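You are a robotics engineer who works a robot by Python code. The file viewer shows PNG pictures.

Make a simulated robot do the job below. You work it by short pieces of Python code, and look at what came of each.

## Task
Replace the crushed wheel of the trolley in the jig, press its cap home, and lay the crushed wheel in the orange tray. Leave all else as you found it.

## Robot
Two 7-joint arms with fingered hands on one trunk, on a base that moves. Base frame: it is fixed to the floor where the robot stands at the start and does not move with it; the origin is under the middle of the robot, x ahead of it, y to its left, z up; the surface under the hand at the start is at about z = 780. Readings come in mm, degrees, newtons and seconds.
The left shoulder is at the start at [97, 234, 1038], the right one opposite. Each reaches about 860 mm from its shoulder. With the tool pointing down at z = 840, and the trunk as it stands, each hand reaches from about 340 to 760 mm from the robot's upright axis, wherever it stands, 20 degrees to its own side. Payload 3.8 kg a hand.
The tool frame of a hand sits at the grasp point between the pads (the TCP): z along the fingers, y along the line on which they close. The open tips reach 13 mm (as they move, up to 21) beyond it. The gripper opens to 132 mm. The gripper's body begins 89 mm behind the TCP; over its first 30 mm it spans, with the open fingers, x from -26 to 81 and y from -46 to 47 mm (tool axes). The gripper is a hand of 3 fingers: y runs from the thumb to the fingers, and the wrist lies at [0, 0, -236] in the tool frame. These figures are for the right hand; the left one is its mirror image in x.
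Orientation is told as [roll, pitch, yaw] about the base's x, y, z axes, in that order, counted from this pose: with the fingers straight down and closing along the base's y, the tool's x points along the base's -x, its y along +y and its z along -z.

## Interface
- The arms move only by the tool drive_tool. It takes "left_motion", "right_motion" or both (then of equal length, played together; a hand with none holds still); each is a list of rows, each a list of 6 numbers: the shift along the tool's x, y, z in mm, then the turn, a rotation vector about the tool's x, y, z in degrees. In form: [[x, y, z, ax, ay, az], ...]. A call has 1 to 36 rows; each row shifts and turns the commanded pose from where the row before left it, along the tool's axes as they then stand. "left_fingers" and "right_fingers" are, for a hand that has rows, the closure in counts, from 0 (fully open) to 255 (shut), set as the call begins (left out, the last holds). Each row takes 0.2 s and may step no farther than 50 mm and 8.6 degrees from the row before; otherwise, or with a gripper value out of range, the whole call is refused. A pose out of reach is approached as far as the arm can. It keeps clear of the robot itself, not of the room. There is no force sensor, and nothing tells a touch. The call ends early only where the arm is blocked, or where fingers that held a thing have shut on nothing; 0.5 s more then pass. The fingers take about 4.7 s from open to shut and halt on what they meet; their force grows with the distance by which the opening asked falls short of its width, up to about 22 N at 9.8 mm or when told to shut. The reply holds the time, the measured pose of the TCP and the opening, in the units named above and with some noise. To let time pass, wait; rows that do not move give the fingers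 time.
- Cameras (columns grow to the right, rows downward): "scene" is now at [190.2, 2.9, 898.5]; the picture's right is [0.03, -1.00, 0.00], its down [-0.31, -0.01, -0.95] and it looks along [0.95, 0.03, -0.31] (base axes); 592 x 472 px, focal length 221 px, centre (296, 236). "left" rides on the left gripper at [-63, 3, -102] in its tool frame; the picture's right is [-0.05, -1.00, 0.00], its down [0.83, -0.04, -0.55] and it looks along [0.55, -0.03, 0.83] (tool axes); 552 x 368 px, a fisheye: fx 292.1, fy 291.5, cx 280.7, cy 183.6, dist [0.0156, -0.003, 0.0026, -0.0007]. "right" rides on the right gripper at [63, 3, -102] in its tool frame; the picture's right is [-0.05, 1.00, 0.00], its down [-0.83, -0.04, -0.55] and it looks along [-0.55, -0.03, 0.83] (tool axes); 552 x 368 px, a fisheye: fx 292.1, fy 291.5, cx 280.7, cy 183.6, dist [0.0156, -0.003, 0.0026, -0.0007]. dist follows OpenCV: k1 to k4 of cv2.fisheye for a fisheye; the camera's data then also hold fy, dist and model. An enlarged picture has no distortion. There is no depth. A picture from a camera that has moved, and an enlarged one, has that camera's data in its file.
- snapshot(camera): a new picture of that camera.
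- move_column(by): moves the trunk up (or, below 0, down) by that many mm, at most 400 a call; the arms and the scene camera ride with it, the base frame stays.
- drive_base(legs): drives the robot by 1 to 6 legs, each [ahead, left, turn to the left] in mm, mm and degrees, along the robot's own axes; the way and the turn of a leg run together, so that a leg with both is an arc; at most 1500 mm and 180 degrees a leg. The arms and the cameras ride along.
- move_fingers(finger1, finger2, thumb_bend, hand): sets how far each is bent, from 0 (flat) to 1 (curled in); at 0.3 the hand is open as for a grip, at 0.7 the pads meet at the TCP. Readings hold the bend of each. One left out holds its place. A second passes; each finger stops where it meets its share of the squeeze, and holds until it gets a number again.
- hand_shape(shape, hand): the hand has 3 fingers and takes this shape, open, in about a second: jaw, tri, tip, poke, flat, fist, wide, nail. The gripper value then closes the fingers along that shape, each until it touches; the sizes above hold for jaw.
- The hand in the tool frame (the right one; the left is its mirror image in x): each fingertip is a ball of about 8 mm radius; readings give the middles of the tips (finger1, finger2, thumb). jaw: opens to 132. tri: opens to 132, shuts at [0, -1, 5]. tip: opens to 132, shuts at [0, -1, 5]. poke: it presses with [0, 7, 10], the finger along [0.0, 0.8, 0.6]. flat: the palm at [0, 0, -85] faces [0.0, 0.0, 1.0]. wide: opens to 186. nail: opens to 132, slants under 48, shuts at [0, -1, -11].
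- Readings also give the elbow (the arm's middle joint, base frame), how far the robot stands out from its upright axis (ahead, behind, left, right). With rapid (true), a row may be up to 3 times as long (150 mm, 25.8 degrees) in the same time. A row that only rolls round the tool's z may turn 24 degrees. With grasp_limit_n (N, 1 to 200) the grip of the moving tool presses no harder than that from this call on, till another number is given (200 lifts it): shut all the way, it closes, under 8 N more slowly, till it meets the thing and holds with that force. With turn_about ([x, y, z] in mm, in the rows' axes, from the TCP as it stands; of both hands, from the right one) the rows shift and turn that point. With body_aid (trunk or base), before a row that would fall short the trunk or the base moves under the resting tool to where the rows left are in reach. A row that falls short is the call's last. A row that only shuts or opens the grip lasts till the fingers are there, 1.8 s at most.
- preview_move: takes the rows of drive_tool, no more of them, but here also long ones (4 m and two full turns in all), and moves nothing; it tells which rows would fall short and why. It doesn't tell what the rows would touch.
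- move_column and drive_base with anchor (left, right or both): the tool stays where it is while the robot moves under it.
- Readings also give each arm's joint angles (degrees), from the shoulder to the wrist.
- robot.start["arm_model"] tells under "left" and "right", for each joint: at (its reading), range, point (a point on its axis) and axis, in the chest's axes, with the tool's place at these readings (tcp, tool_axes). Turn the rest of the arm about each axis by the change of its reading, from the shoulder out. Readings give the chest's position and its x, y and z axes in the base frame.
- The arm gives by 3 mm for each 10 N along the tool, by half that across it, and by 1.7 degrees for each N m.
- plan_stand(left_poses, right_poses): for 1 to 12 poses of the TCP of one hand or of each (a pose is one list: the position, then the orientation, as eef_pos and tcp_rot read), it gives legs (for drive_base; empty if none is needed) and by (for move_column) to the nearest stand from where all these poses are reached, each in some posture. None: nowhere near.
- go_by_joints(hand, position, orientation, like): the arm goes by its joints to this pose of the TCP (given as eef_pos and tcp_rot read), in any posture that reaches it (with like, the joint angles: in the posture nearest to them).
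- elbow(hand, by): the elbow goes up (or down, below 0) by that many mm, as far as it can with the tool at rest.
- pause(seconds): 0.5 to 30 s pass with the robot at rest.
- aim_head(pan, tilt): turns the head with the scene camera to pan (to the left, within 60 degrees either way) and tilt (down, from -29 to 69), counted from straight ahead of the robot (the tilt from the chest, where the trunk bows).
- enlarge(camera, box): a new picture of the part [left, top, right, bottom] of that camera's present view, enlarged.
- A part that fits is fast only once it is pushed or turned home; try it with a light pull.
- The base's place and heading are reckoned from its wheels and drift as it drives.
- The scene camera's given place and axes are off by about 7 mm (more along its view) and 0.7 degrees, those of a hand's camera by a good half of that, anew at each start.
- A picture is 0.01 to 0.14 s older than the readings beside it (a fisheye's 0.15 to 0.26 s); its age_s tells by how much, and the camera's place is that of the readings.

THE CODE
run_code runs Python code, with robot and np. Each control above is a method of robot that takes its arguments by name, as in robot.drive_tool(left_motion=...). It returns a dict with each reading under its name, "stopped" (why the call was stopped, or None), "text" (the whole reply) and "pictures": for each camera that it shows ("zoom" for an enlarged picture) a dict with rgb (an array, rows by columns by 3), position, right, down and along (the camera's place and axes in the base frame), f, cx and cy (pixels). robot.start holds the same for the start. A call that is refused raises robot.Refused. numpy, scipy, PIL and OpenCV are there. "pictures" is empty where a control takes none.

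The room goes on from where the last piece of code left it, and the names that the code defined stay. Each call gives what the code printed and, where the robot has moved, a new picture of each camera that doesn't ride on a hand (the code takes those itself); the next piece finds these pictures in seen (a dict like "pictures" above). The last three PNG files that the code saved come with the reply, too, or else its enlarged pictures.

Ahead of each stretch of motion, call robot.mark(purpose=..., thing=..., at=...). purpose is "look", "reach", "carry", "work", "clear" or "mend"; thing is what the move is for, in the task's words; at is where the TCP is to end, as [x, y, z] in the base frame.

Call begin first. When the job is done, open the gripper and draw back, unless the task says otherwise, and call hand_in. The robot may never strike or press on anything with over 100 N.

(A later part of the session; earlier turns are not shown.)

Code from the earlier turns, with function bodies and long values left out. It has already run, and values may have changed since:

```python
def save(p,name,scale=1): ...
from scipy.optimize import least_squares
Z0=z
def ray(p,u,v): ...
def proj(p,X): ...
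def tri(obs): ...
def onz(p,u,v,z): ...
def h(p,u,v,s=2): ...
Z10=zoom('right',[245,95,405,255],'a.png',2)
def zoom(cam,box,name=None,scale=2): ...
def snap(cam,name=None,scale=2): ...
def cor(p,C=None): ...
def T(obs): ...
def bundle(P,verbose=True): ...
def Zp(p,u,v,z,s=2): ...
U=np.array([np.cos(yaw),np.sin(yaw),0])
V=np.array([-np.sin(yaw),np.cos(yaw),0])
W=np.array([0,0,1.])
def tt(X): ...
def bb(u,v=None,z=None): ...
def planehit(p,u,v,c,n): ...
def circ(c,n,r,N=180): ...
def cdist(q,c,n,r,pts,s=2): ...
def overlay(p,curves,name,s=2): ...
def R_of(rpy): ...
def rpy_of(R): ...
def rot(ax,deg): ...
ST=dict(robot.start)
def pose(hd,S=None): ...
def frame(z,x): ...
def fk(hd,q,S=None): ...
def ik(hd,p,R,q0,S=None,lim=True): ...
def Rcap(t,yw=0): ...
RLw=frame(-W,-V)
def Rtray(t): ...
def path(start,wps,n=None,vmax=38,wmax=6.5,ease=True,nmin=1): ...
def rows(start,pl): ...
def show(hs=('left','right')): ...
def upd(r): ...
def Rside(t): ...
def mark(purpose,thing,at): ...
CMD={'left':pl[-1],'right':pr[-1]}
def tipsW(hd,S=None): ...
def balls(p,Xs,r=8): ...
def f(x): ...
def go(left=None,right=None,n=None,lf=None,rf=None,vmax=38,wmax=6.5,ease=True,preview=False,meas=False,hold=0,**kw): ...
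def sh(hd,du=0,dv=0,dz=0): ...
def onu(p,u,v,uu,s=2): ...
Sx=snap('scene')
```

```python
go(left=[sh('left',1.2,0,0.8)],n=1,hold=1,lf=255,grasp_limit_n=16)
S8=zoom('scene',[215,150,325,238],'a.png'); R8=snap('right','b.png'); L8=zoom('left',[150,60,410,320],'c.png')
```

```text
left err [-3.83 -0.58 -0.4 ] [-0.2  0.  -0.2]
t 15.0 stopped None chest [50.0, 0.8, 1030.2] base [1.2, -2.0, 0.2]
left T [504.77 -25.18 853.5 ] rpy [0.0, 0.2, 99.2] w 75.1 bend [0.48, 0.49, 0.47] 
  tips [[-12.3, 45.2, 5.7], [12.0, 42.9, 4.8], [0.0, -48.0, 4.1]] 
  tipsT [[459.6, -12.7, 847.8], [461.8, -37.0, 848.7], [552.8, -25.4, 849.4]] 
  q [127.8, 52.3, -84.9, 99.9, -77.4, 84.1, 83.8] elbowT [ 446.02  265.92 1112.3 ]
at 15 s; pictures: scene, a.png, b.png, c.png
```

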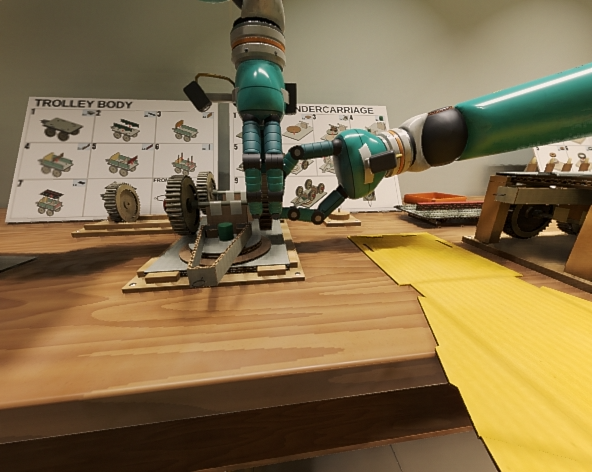

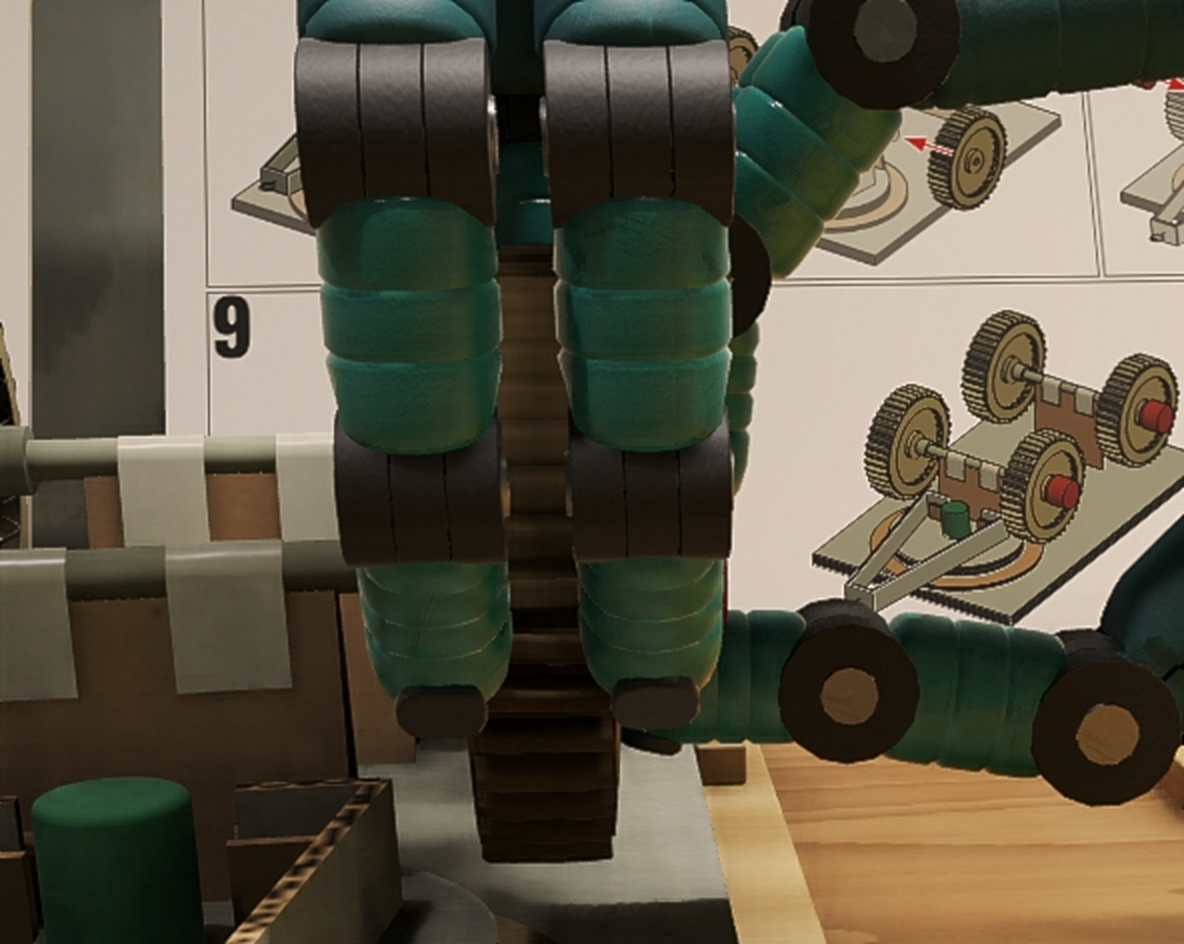

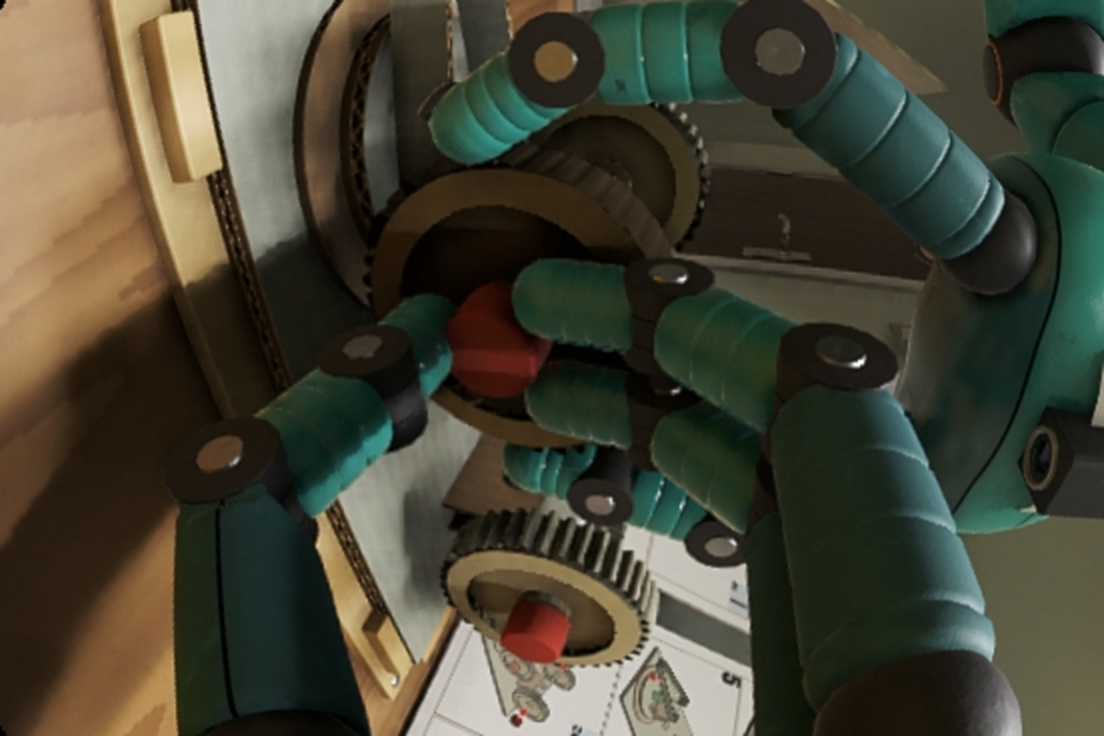

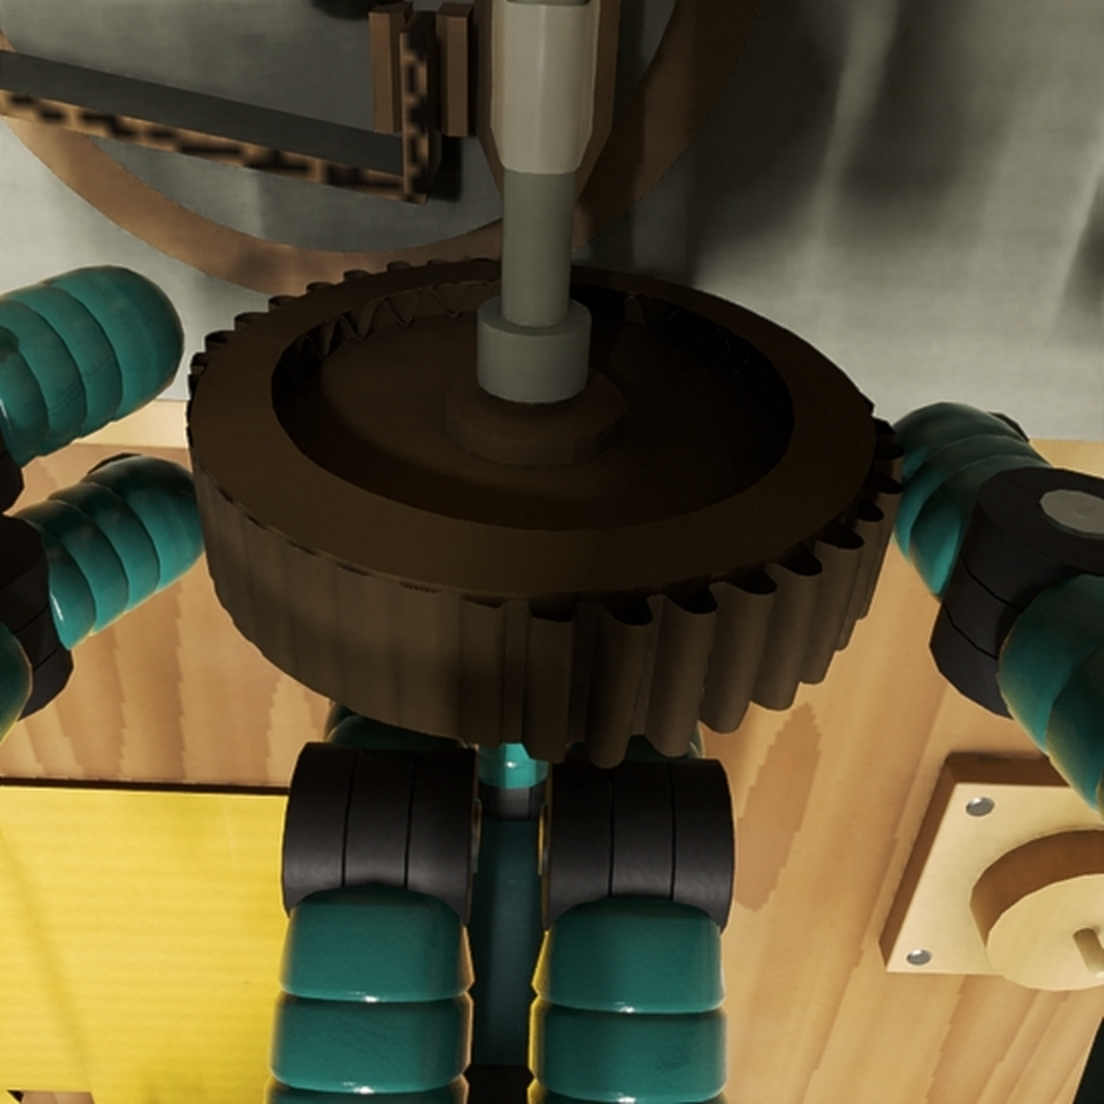

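```python
CAPHOME=(pose('right'),dict(ST),CMD['right']); WHEELHOME=(pose('left'),CMD['left'])
mark('work','cap of the crushed wheel',pose('right')[0]-25*V)
go(right=[sh('right',0,-10,-0.5)],n=5,ease=False); show(['left'])
S9=zoom('scene',[215,150,325,238],'a.png'); R9=zoom('right',[150,70,320,240],'b.png'); L9=zoom('left',[150,60,410,320],'c.png')
```

```text
right err [ 0.24 -1.22 -0.97] [-0.2 -0.1 -0.1]
t 16.6 stopped None chest [50.1, 0.6, 1030.2] base [1.2, -2.0, 0.2]
right T [505.74 -48.05 862.3 ] rpy [73.5, -0.1, 9.3] w 16.2 bend [0.76, 0.75, 0.59] 
  tips [[12.2, -2.1, -3.6], [-12.0, -0.2, -2.2], [-0.8, -30.2, 5.1]] 
  tipsT [[493.5, -52.1, 861.3], [517.7, -50.2, 862.8], [506.6, -51.7, 831.9]] 
  q [99.5, 61.4, -77.2, 95.6, -17.0, 40.5, 89.8] elbowT [ 290.72 -469.49  996.7 ]
t 16.6 stopped None chest [50.1, 0.6, 1030.2] base [1.2, -2.0, 0.2]
left T [506.31 -25.64 852.4 ] rpy [-0.1, 0.2, 99.2] w 65.0 bend [0.48, 0.55, 0.49] 
  tips [[-12.3, 45.2, 5.7], [12.1, 31.0, 4.6], [0.4, -42.9, 4.5]] 
  tipsT [[461.2, -13.2, 846.6], [475.3, -37.6, 847.8], [549.2, -26.2, 848.0]] 
  q [127.8, 52.3, -84.9, 99.8, -77.5, 84.1, 83.7] elbowT [ 446.02  265.92 1112.3 ]
at 17 s; pictures: scene, a.png, b.png, c.png
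```

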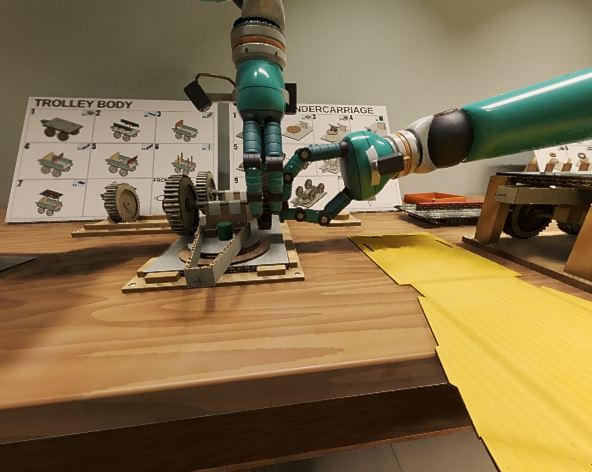

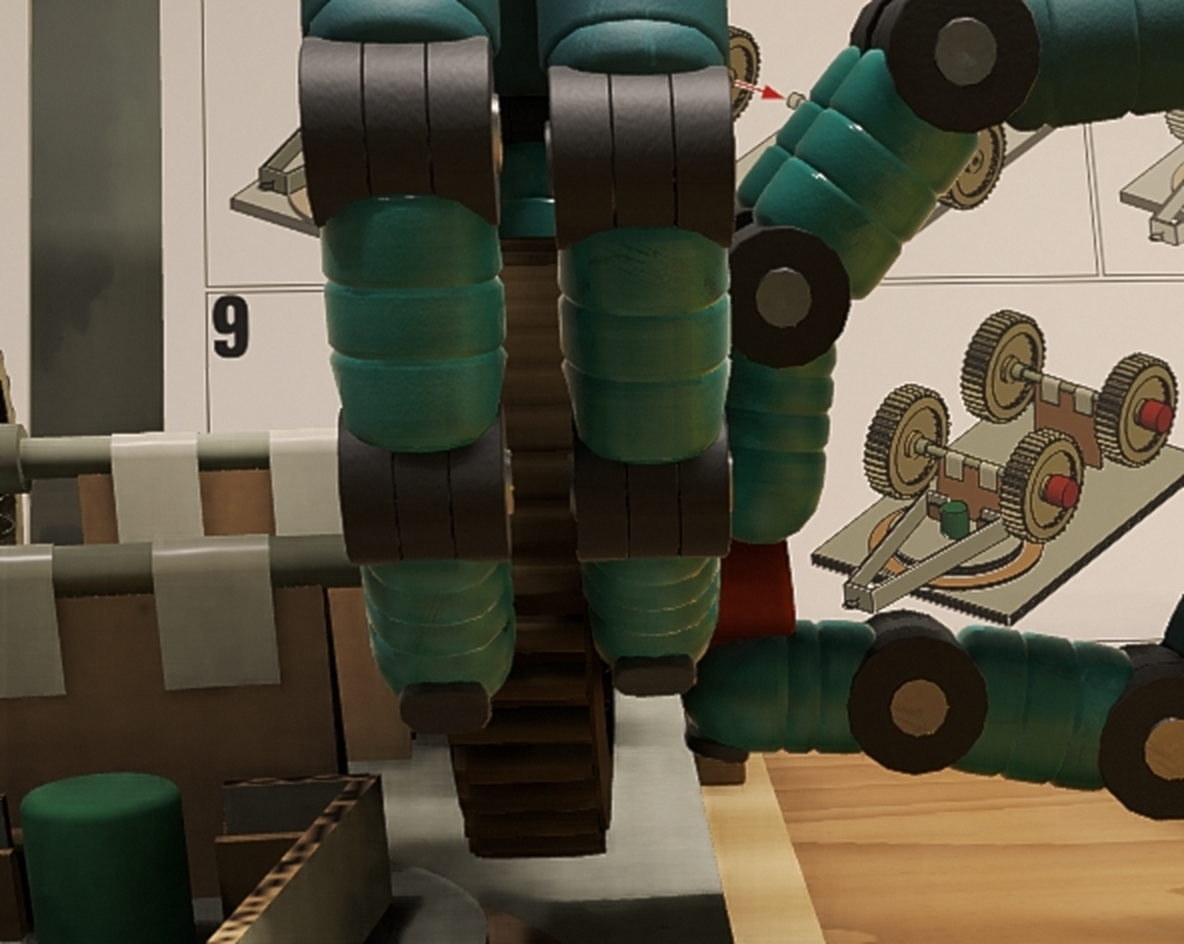

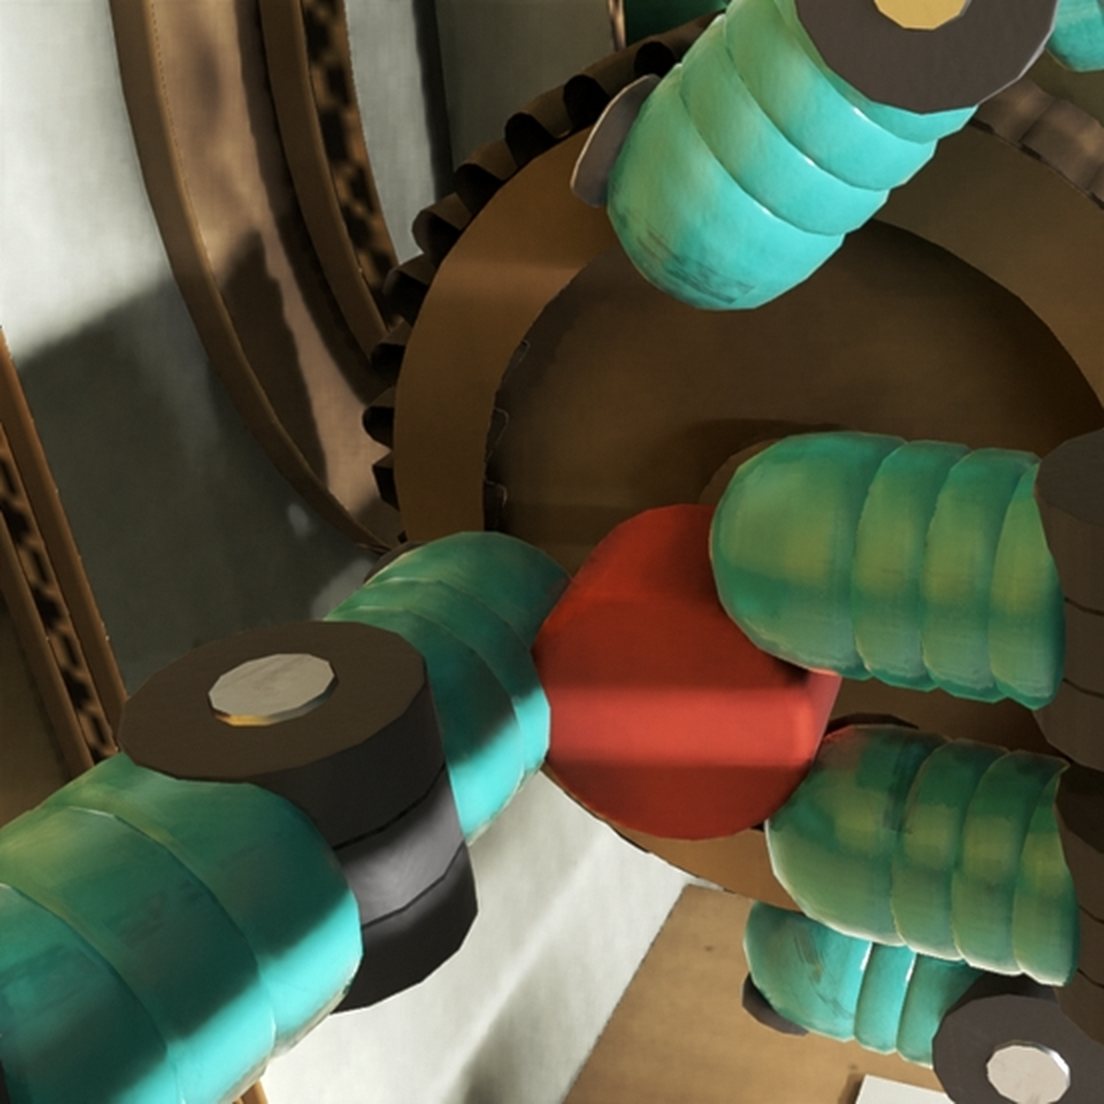

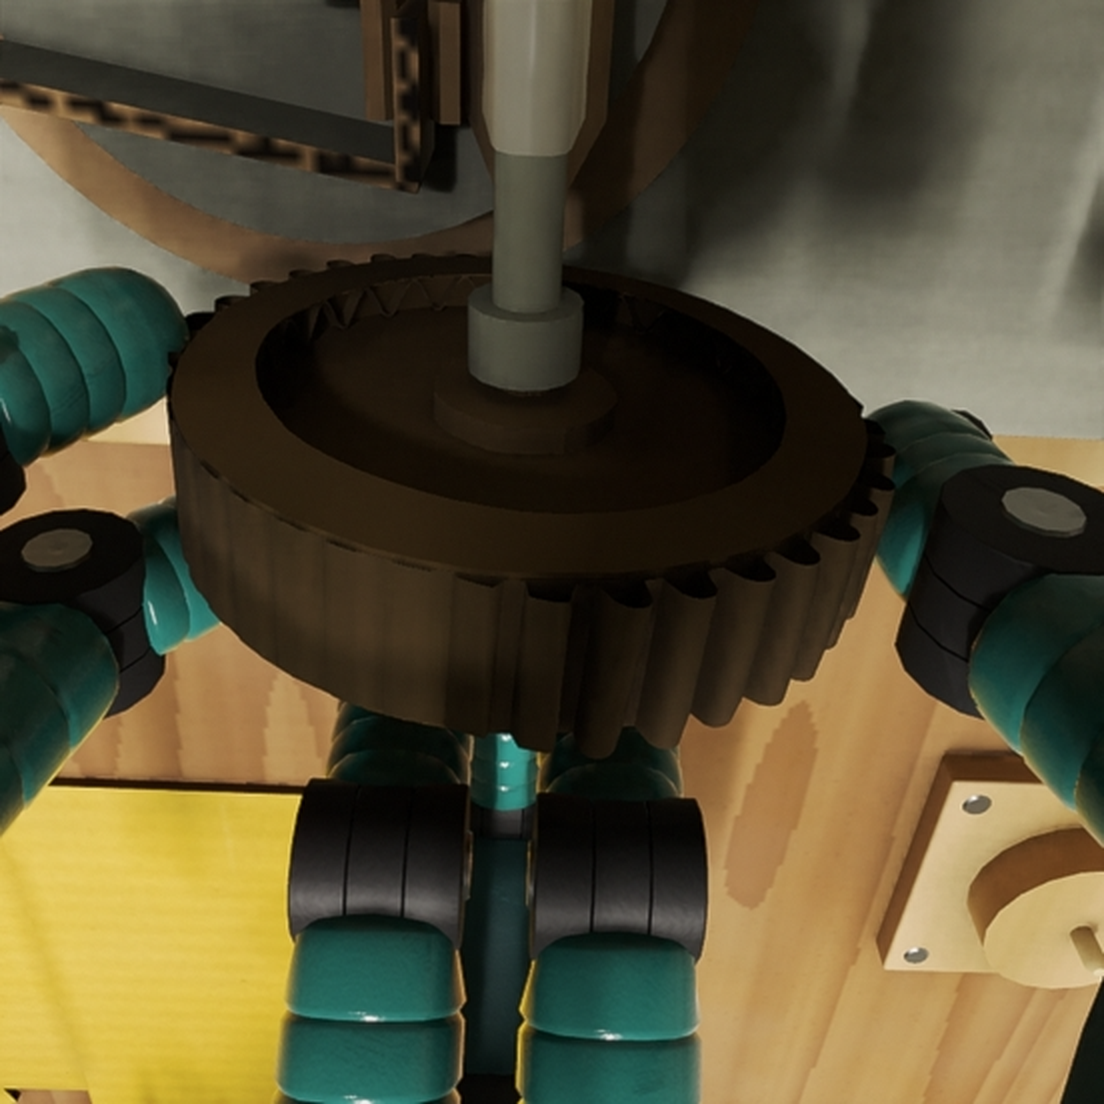

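```python
mark('carry','cap of the crushed wheel',sh('right',0,-75,28)[0])
go(right=[sh('right',0,-12,0),sh('right',0,-75,28)],vmax=14)
S10=zoom('scene',[215,120,395,264],'a.png'); R10=zoom('right',[150,30,360,240],'b.png'); L10=snap('left','c.png')
```

```text
right err [-0.69 -1.07 -0.57] [-0.2 -0.1 -0.1]
t 18.6 stopped None chest [50.1, 0.6, 1030.2] base [1.2, -2.0, 0.2]
right T [ 504.81 -122.9   890.7 ] rpy [73.5, -0.1, 9.3] w 15.6 bend [0.77, 0.76, 0.57] 
  tips [[11.8, -3.9, -4.2], [-11.5, -2.9, -2.9], [-0.6, -31.6, 4.7]] 
  tipsT [[493.0, -128.0, 888.1], [516.3, -126.5, 888.8], [505.5, -127.4, 859.1]] 
  q [98.5, 70.4, -74.2, 94.3, -14.5, 50.9, 88.8] elbowT [ 254.   -505.78 1017.1 ]
at 19 s; pictures: scene, a.png, b.png, c.png
```

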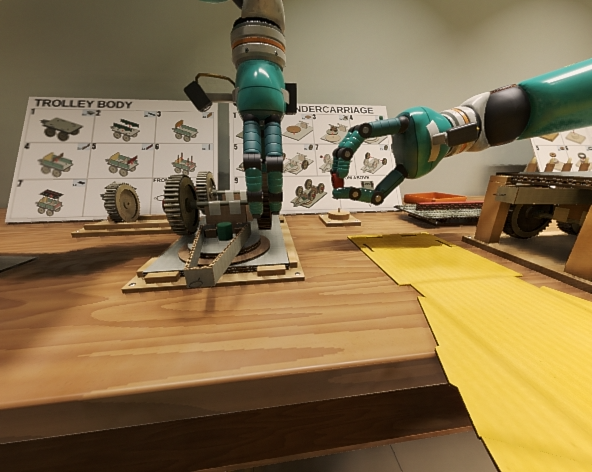

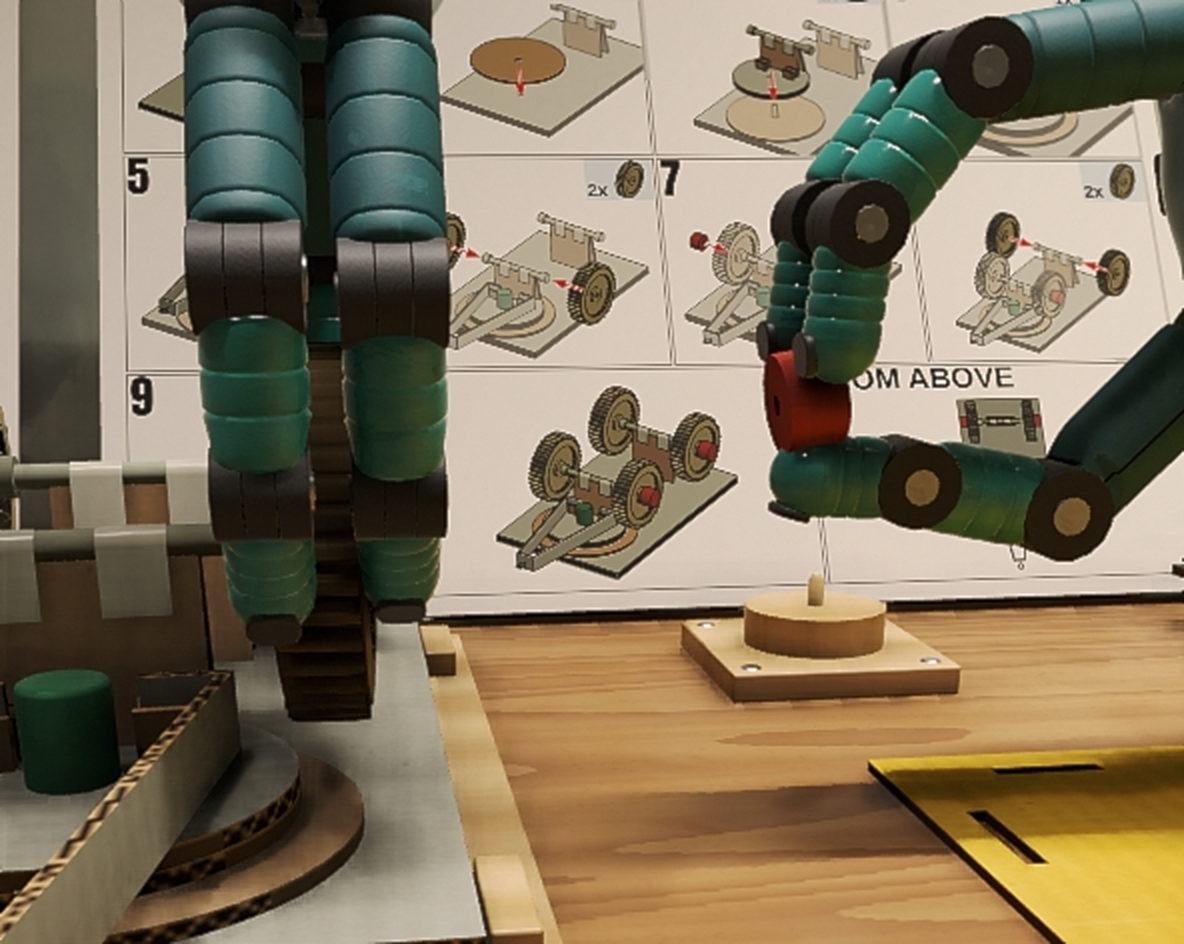

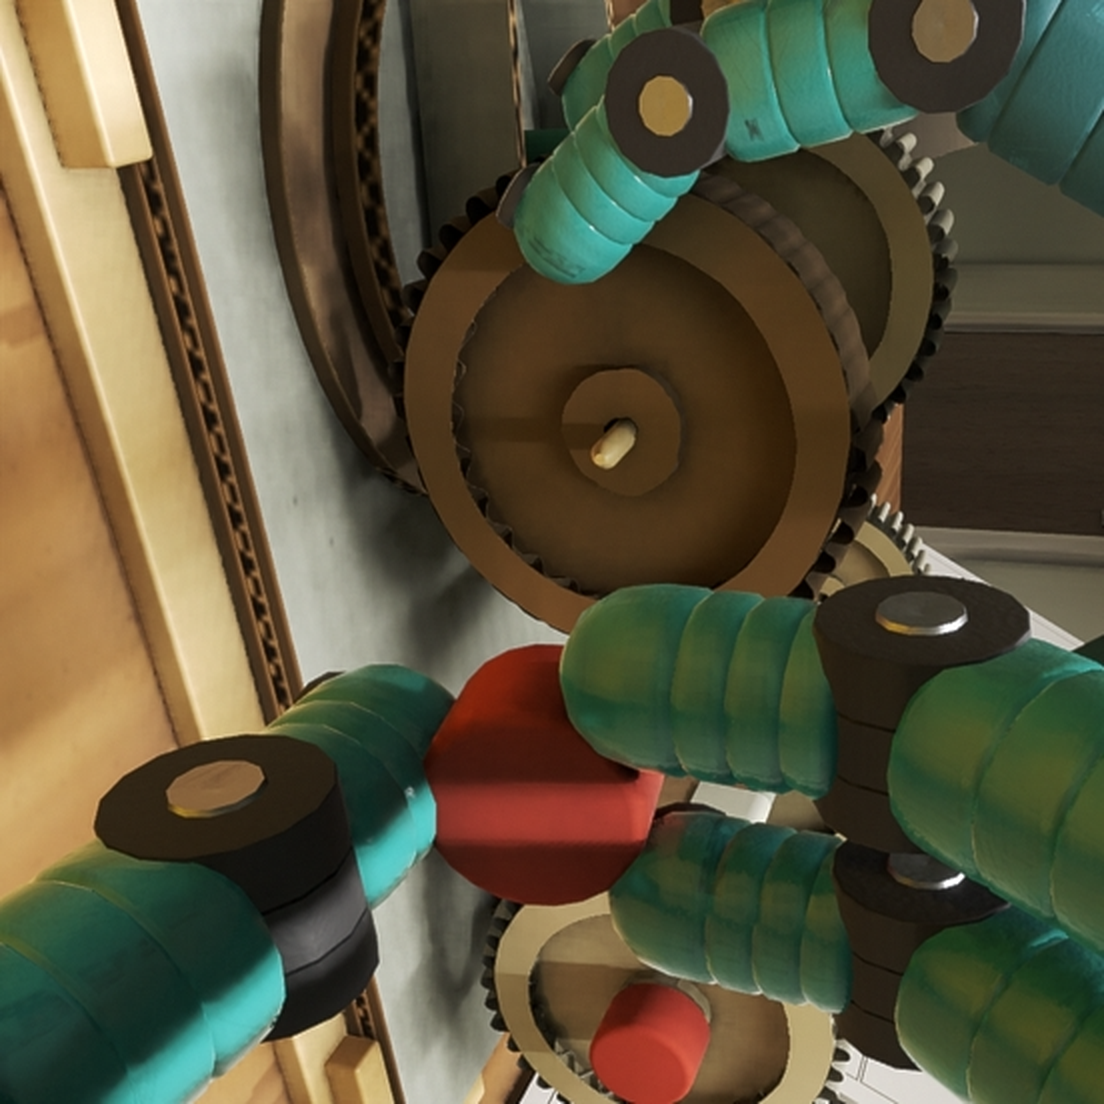

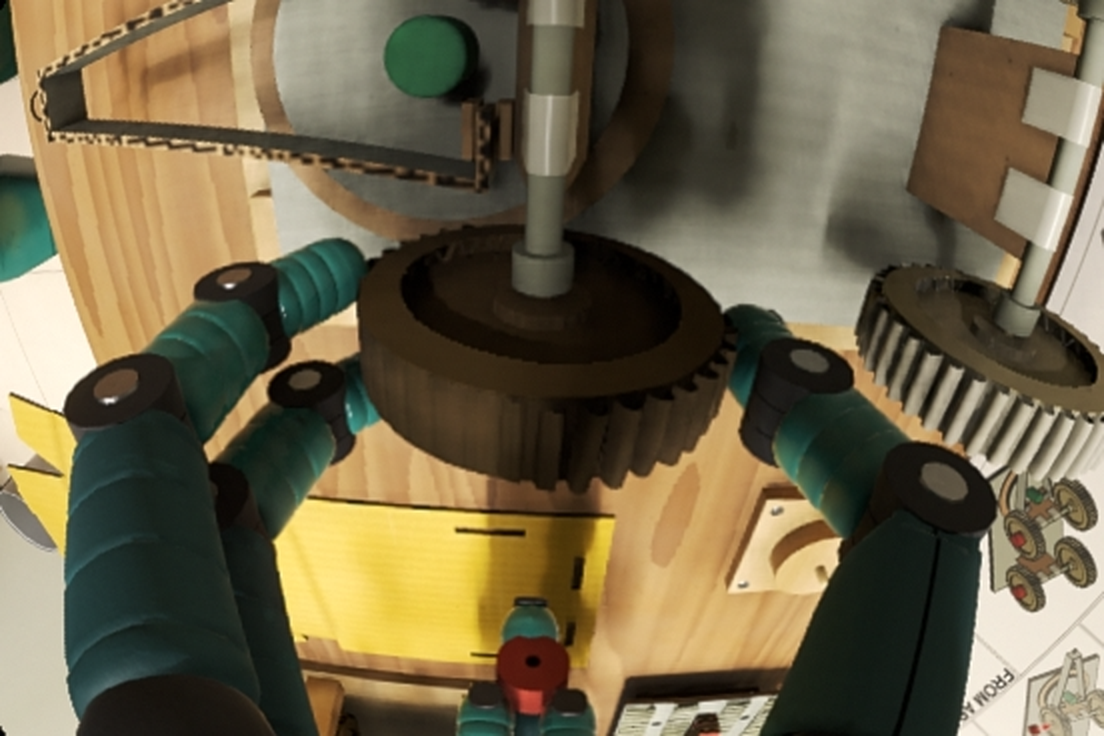

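```python
mark('work','crushed wheel',pose('left')[0]-36*V)
Rl=rot(W,2.5)@RLw
go(left=[(sh('left',-0.5,-6,-1.8)[0],Rl),(sh('left',-0.5,-36,-2)[0],Rl)],n=10)
S11=zoom('scene',[205,150,325,246],'a.png'); R11=zoom('right',[150,30,360,240],'b.png'); L11=zoom('left',[150,20,410,280],'c.png')
```

```text
left err [-0.5  -1.94 -2.6 ] [ 0.   0.  -0.3]
t 20.9 stopped None chest [50.0, 0.8, 1030.2] base [1.2, -2.0, 0.2]
left T [507.6  -62.54 849.3 ] rpy [0.0, 0.0, 101.6] w 64.9 bend [0.48, 0.55, 0.49] 
  tips [[-12.3, 45.2, 5.7], [11.9, 32.9, 5.6], [0.4, -42.9, 4.5]] 
  tipsT [[462.0, -52.0, 843.6], [475.2, -75.7, 843.7], [550.5, -61.3, 844.8]] 
  q [128.3, 45.7, -84.9, 94.0, -77.6, 84.3, 86.8] elbowT [ 448.17  226.85 1108.8 ]
at 21 s; pictures: scene, a.png, b.png, c.png
```

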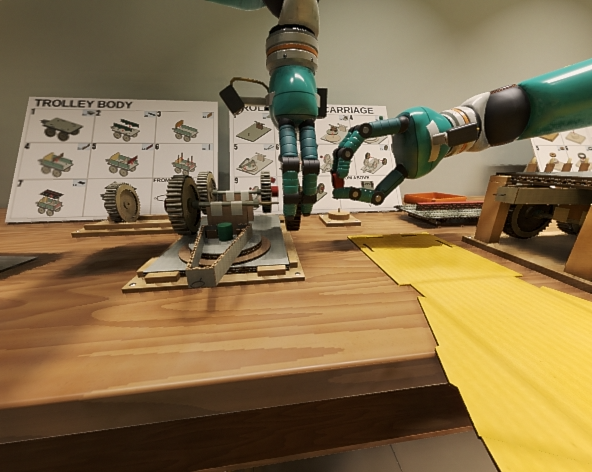

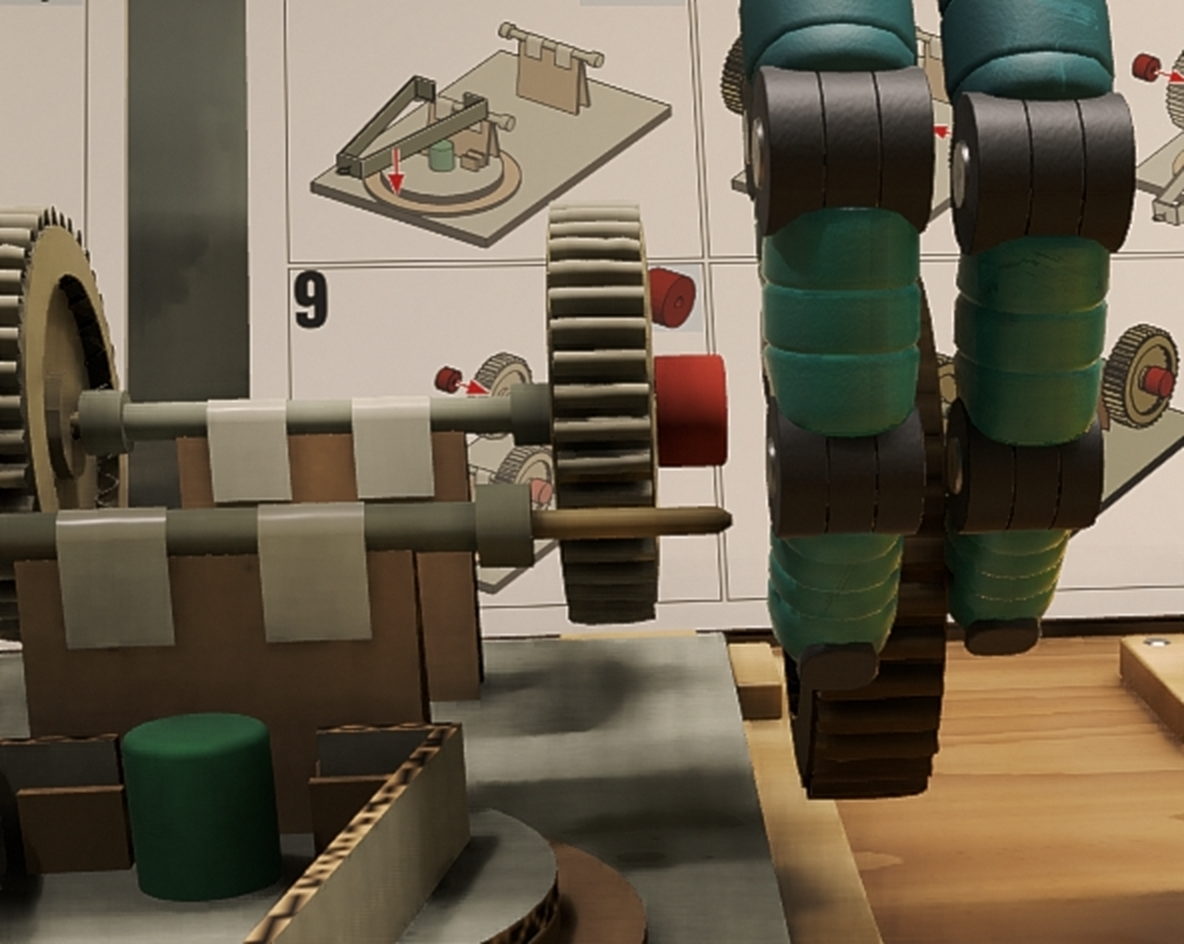

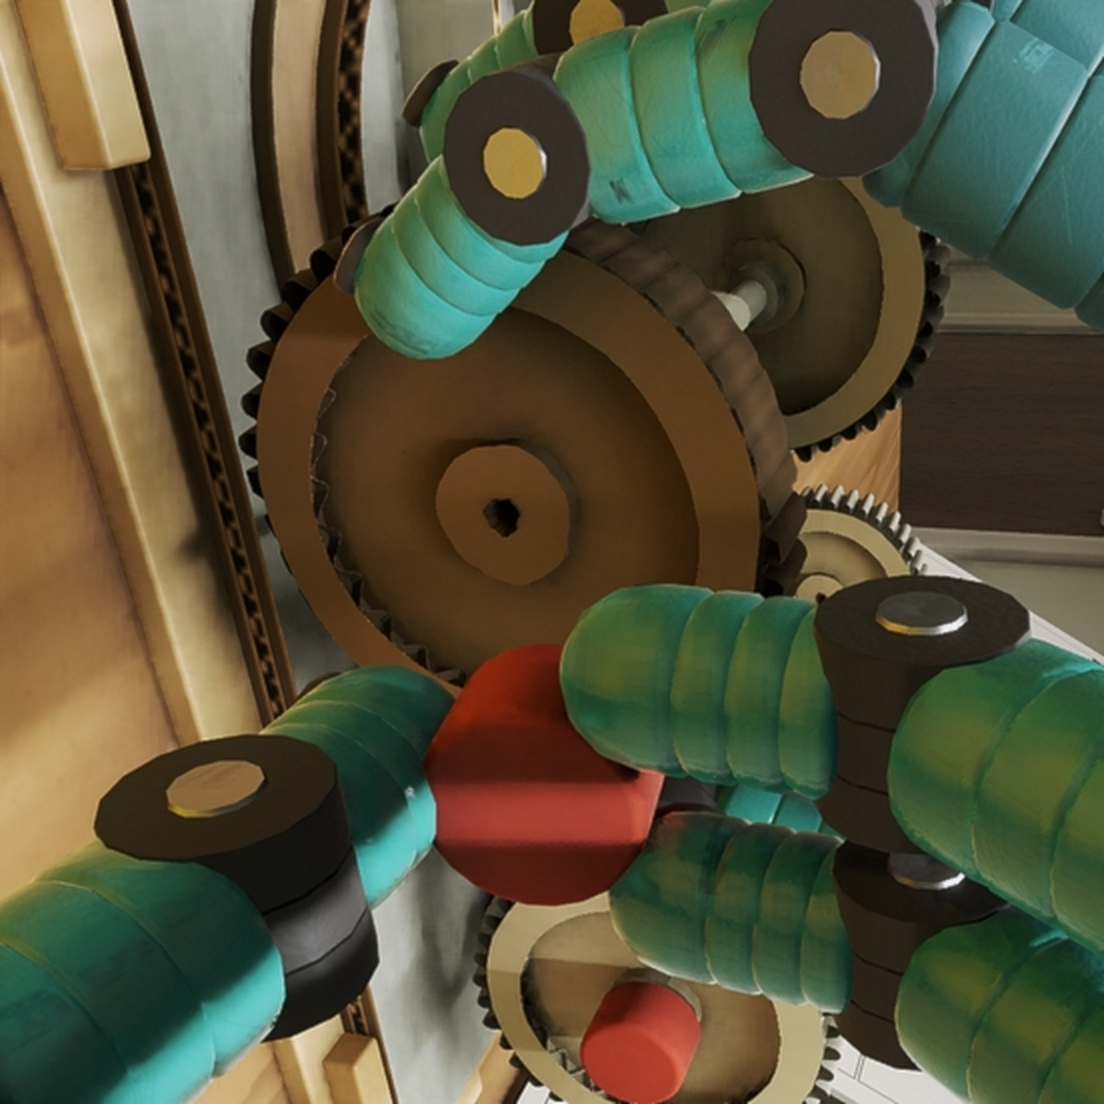

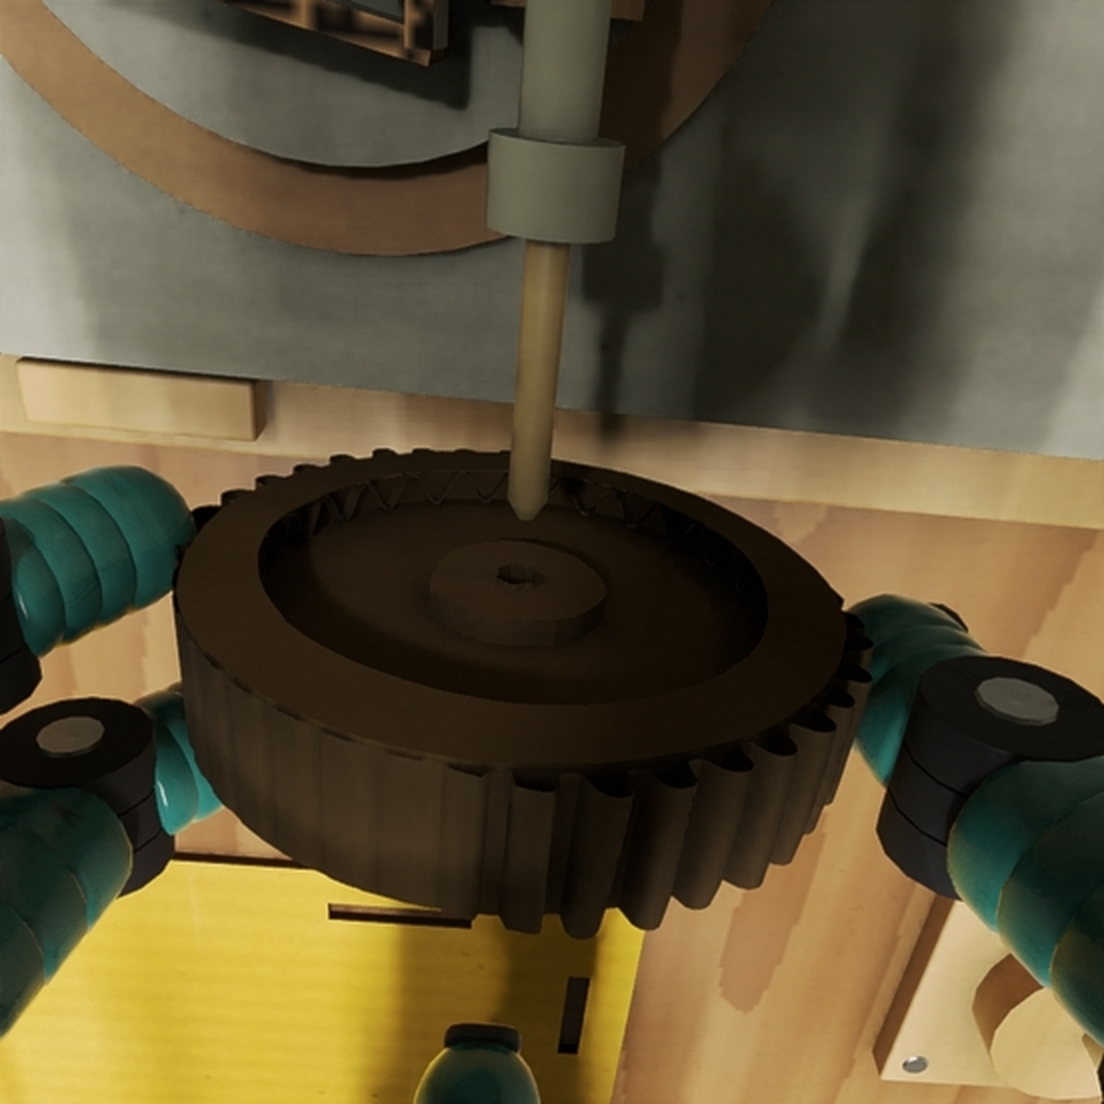

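```python
RI,RO,WW=27.1,35.2,17.5
def fitwheel(obs,x0,free_r=False):
    # obs: (pic, side(+1 inner/-1 outer), radius, pts)
    def f(x):
        c=bb(x[:3]); n=bb(x[3],1,x[4]); n/=np.linalg.norm(n)
        return np.concatenate([np.array(cdist(cor(p),c+n*off,n,r,pts)) if r>0 else (proj(cor(p),c+n*off)[0]*2-np.array(pts[0])) for p,off,r,pts in obs])
    s=least_squares(f,list(x0)+[0,0]); print('centre',s.x[:3],'yaw',-np.degrees(np.arctan(s.x[3])),'axis rise',np.degrees(np.arctan(s.x[4])),'res',np.abs(s.fun).max().round(1))
    n=bb(s.x[3],1,s.x[4]); return bb(s.x[:3]),n/np.linalg.norm(n)
oL=[(L11,WW/2,RI,[(259,565),(767,610),(560,705),(330,650),(450,470),(690,520),(720,672)]),(L11,WW/2,RO,[(176,590),(848,650),(560,768),(280,705),(760,735)])]
oR=[(R11,-WW/2,RI,[(310,460),(699,550),(640,395),(530,315),(350,600),(430,670),(335,370)]),(R11,-WW/2,RO,[(257,450),(760,530),(690,355),(590,275),(300,600),(290,330)])]
c1,n1=fitwheel(oL,[506,-61,846]); c2,n2=fitwheel(oR,[506,-61,846]); c3,n3=fitwheel(oL+oR,[506,-61,846])
print('tip',tt(T([h(S11,733,519),h(L11,527,519)])[0]),T([h(S11,733,519),h(L11,527,519)])[1])
X,e=T([h(S10,735,677),h(L11,876,1078),h(Z10,884,468)]); print('plate corner',tt(X),e, onu(S10,736,700,tt(X)[0]))
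X,e=T([h(S10,751,667),h(L11,914,1064)]); print('pegNL',tt(X),e)
print(onu(Z0,522,374,408.5,1),onu(Z0,523,387,408.5,1))
```

```text
centre [504.29 -60.59 847.29] yaw -1.0480836047922046 axis rise 0.4532155112431208 res 3.7
centre [506.87 -60.28 845.85] yaw 0.5923686699828471 axis rise -1.8479679139252634 res 4.7
centre [505.31 -61.35 846.49] yaw 1.150487147628214 axis rise 0.29223812938336446 res 11.2
tip [504.76 -45.1  849.28] [0.43 0.43]
plate corner [ 581.63 -146.7   813.88] [21.37 19.27  5.74] [ 581.63 -134.98  789.74]
pegNL [ 585.78 -149.66  811.16] [16.35 16.35]
[408.5  -64.13 788.07] [408.5  -64.64 782.25]
at 21 s; pictures: none, as the robot has not moved
```

```python
Rst=rot(W,-26)@RLw
mark('carry','crushed wheel',bb(592,-104,824.5))
go(left=[(bb(545,-82,850),rot(W,-8)@RLw),(bb(592,-103,831),Rst)],n=9)
S12=zoom('scene',[270,170,370,250],'a.png'); R12=snap('right','b.png'); L12=snap('left','c.png')
```

```text
STOPPED stopped in row 9 (left hand): the held thing left the tool; the commanded pose is now the measured one
left err [-0.79 -2.48 -2.  ] [ 0.14 -0.18  0.1 ]
t 23.1 stopped stopped in row 9 (left hand): the held thing left the tool; the commanded pose is now the measured one chest [50.0, 0.8, 1030.2] base [1.2, -2.0, 0.2]
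left T [ 591.21 -105.48  829.  ] rpy [-0.1, -0.2, 73.5] w 31.5 bend [0.64, 0.63, 0.61] 
  tips [[-12.2, 19.0, 4.1], [11.9, 20.0, 2.8], [-0.1, -21.3, 1.9]] 
  tipsT [[579.5, -86.2, 824.9], [568.0, -107.4, 826.1], [610.4, -114.7, 827.1]] 
  q [125.5, 32.4, -84.1, 64.3, -80.3, 86.6, 42.2] elbowT [ 449.47  160.04 1077.  ]
at 23 s; pictures: scene, a.png, b.png, c.png
```

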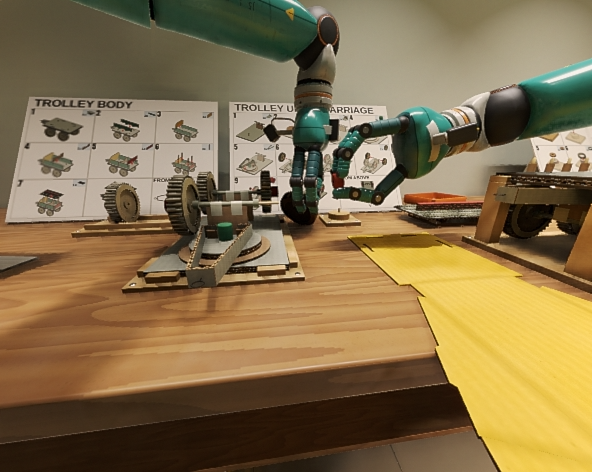

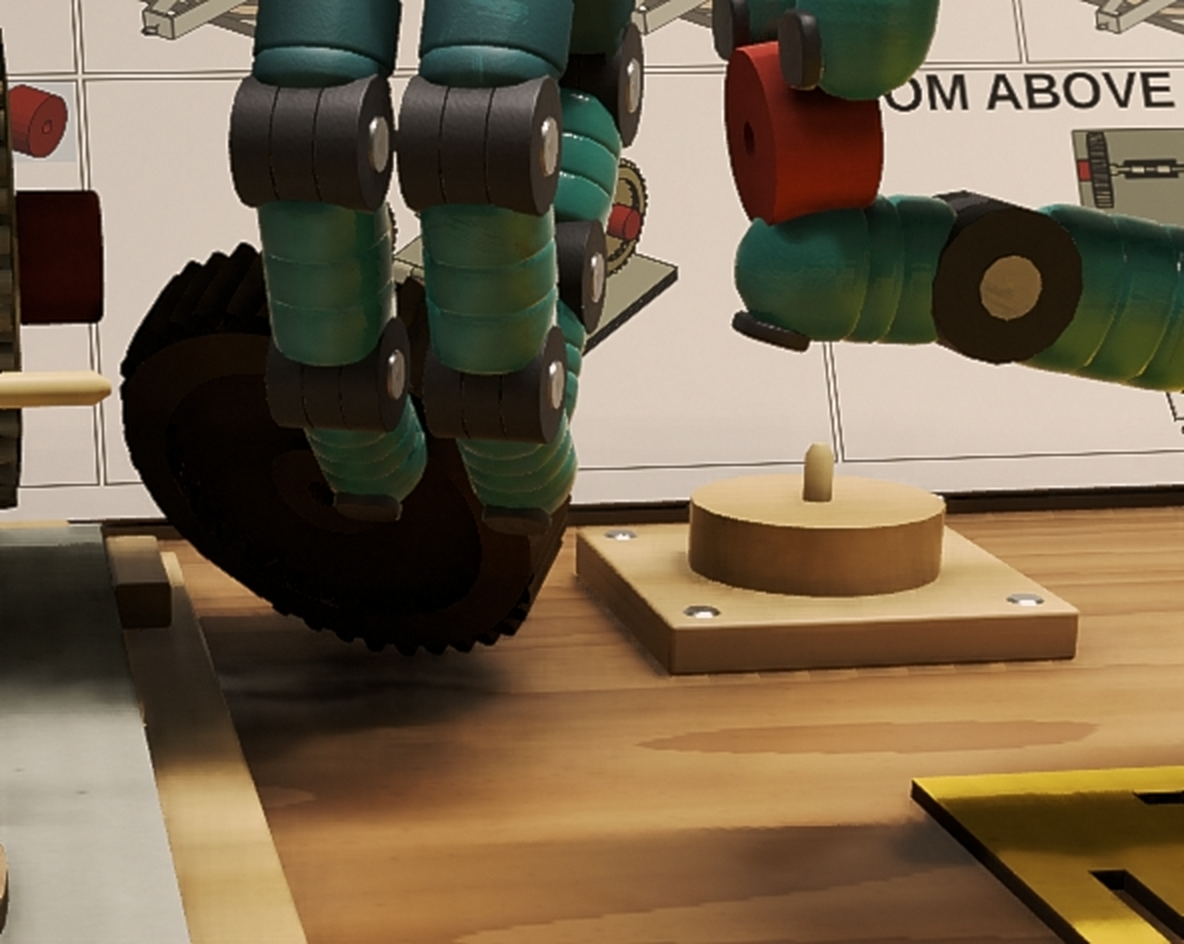

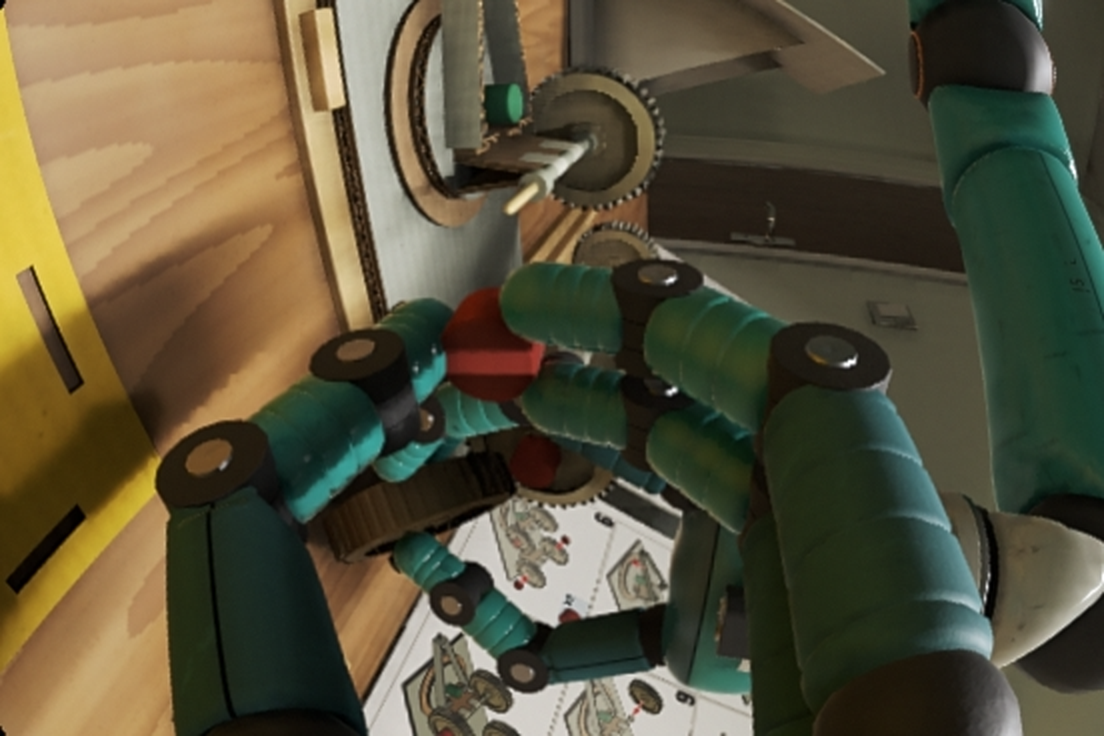

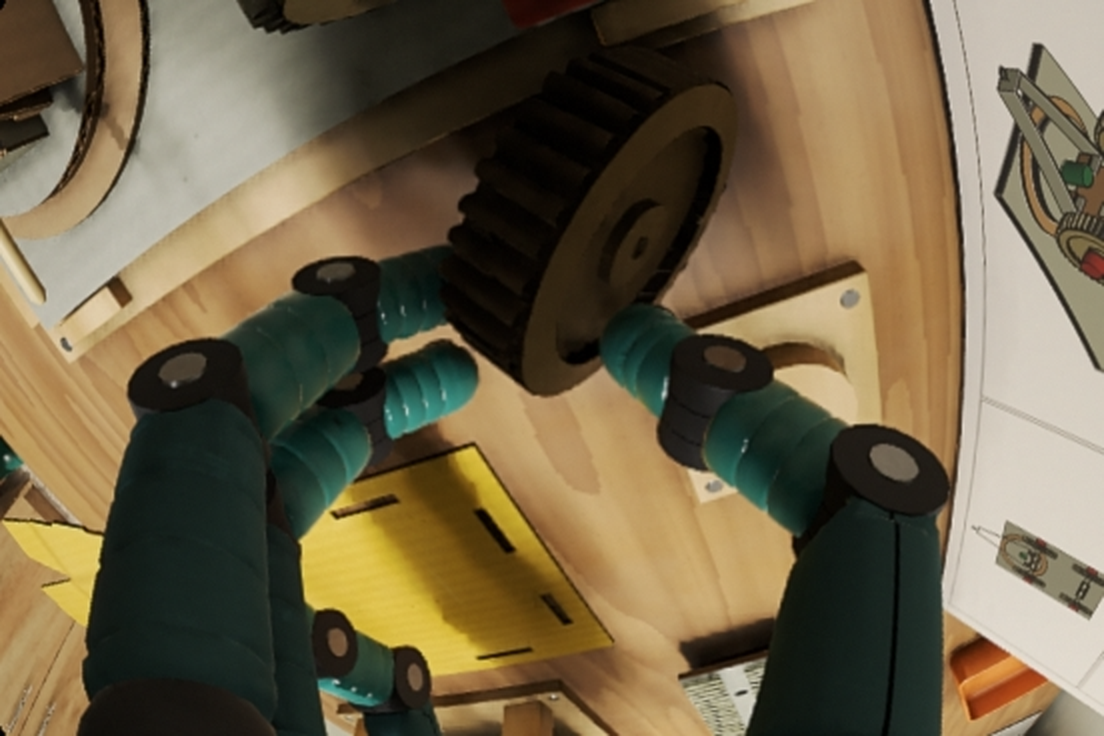

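```python
r=robot.snapshot(camera='left'); print(r['text']); print([k for k in r])
S13=zoom('scene',[270,170,370,250],'a.png'); R13=zoom('right',[130,170,310,350],'b.png'); L13=snap('left','c.png')
```

```text
taken
['stopped', 'text', 'taken', 'pictures']
at 23 s; pictures: a.png, b.png, c.png
```

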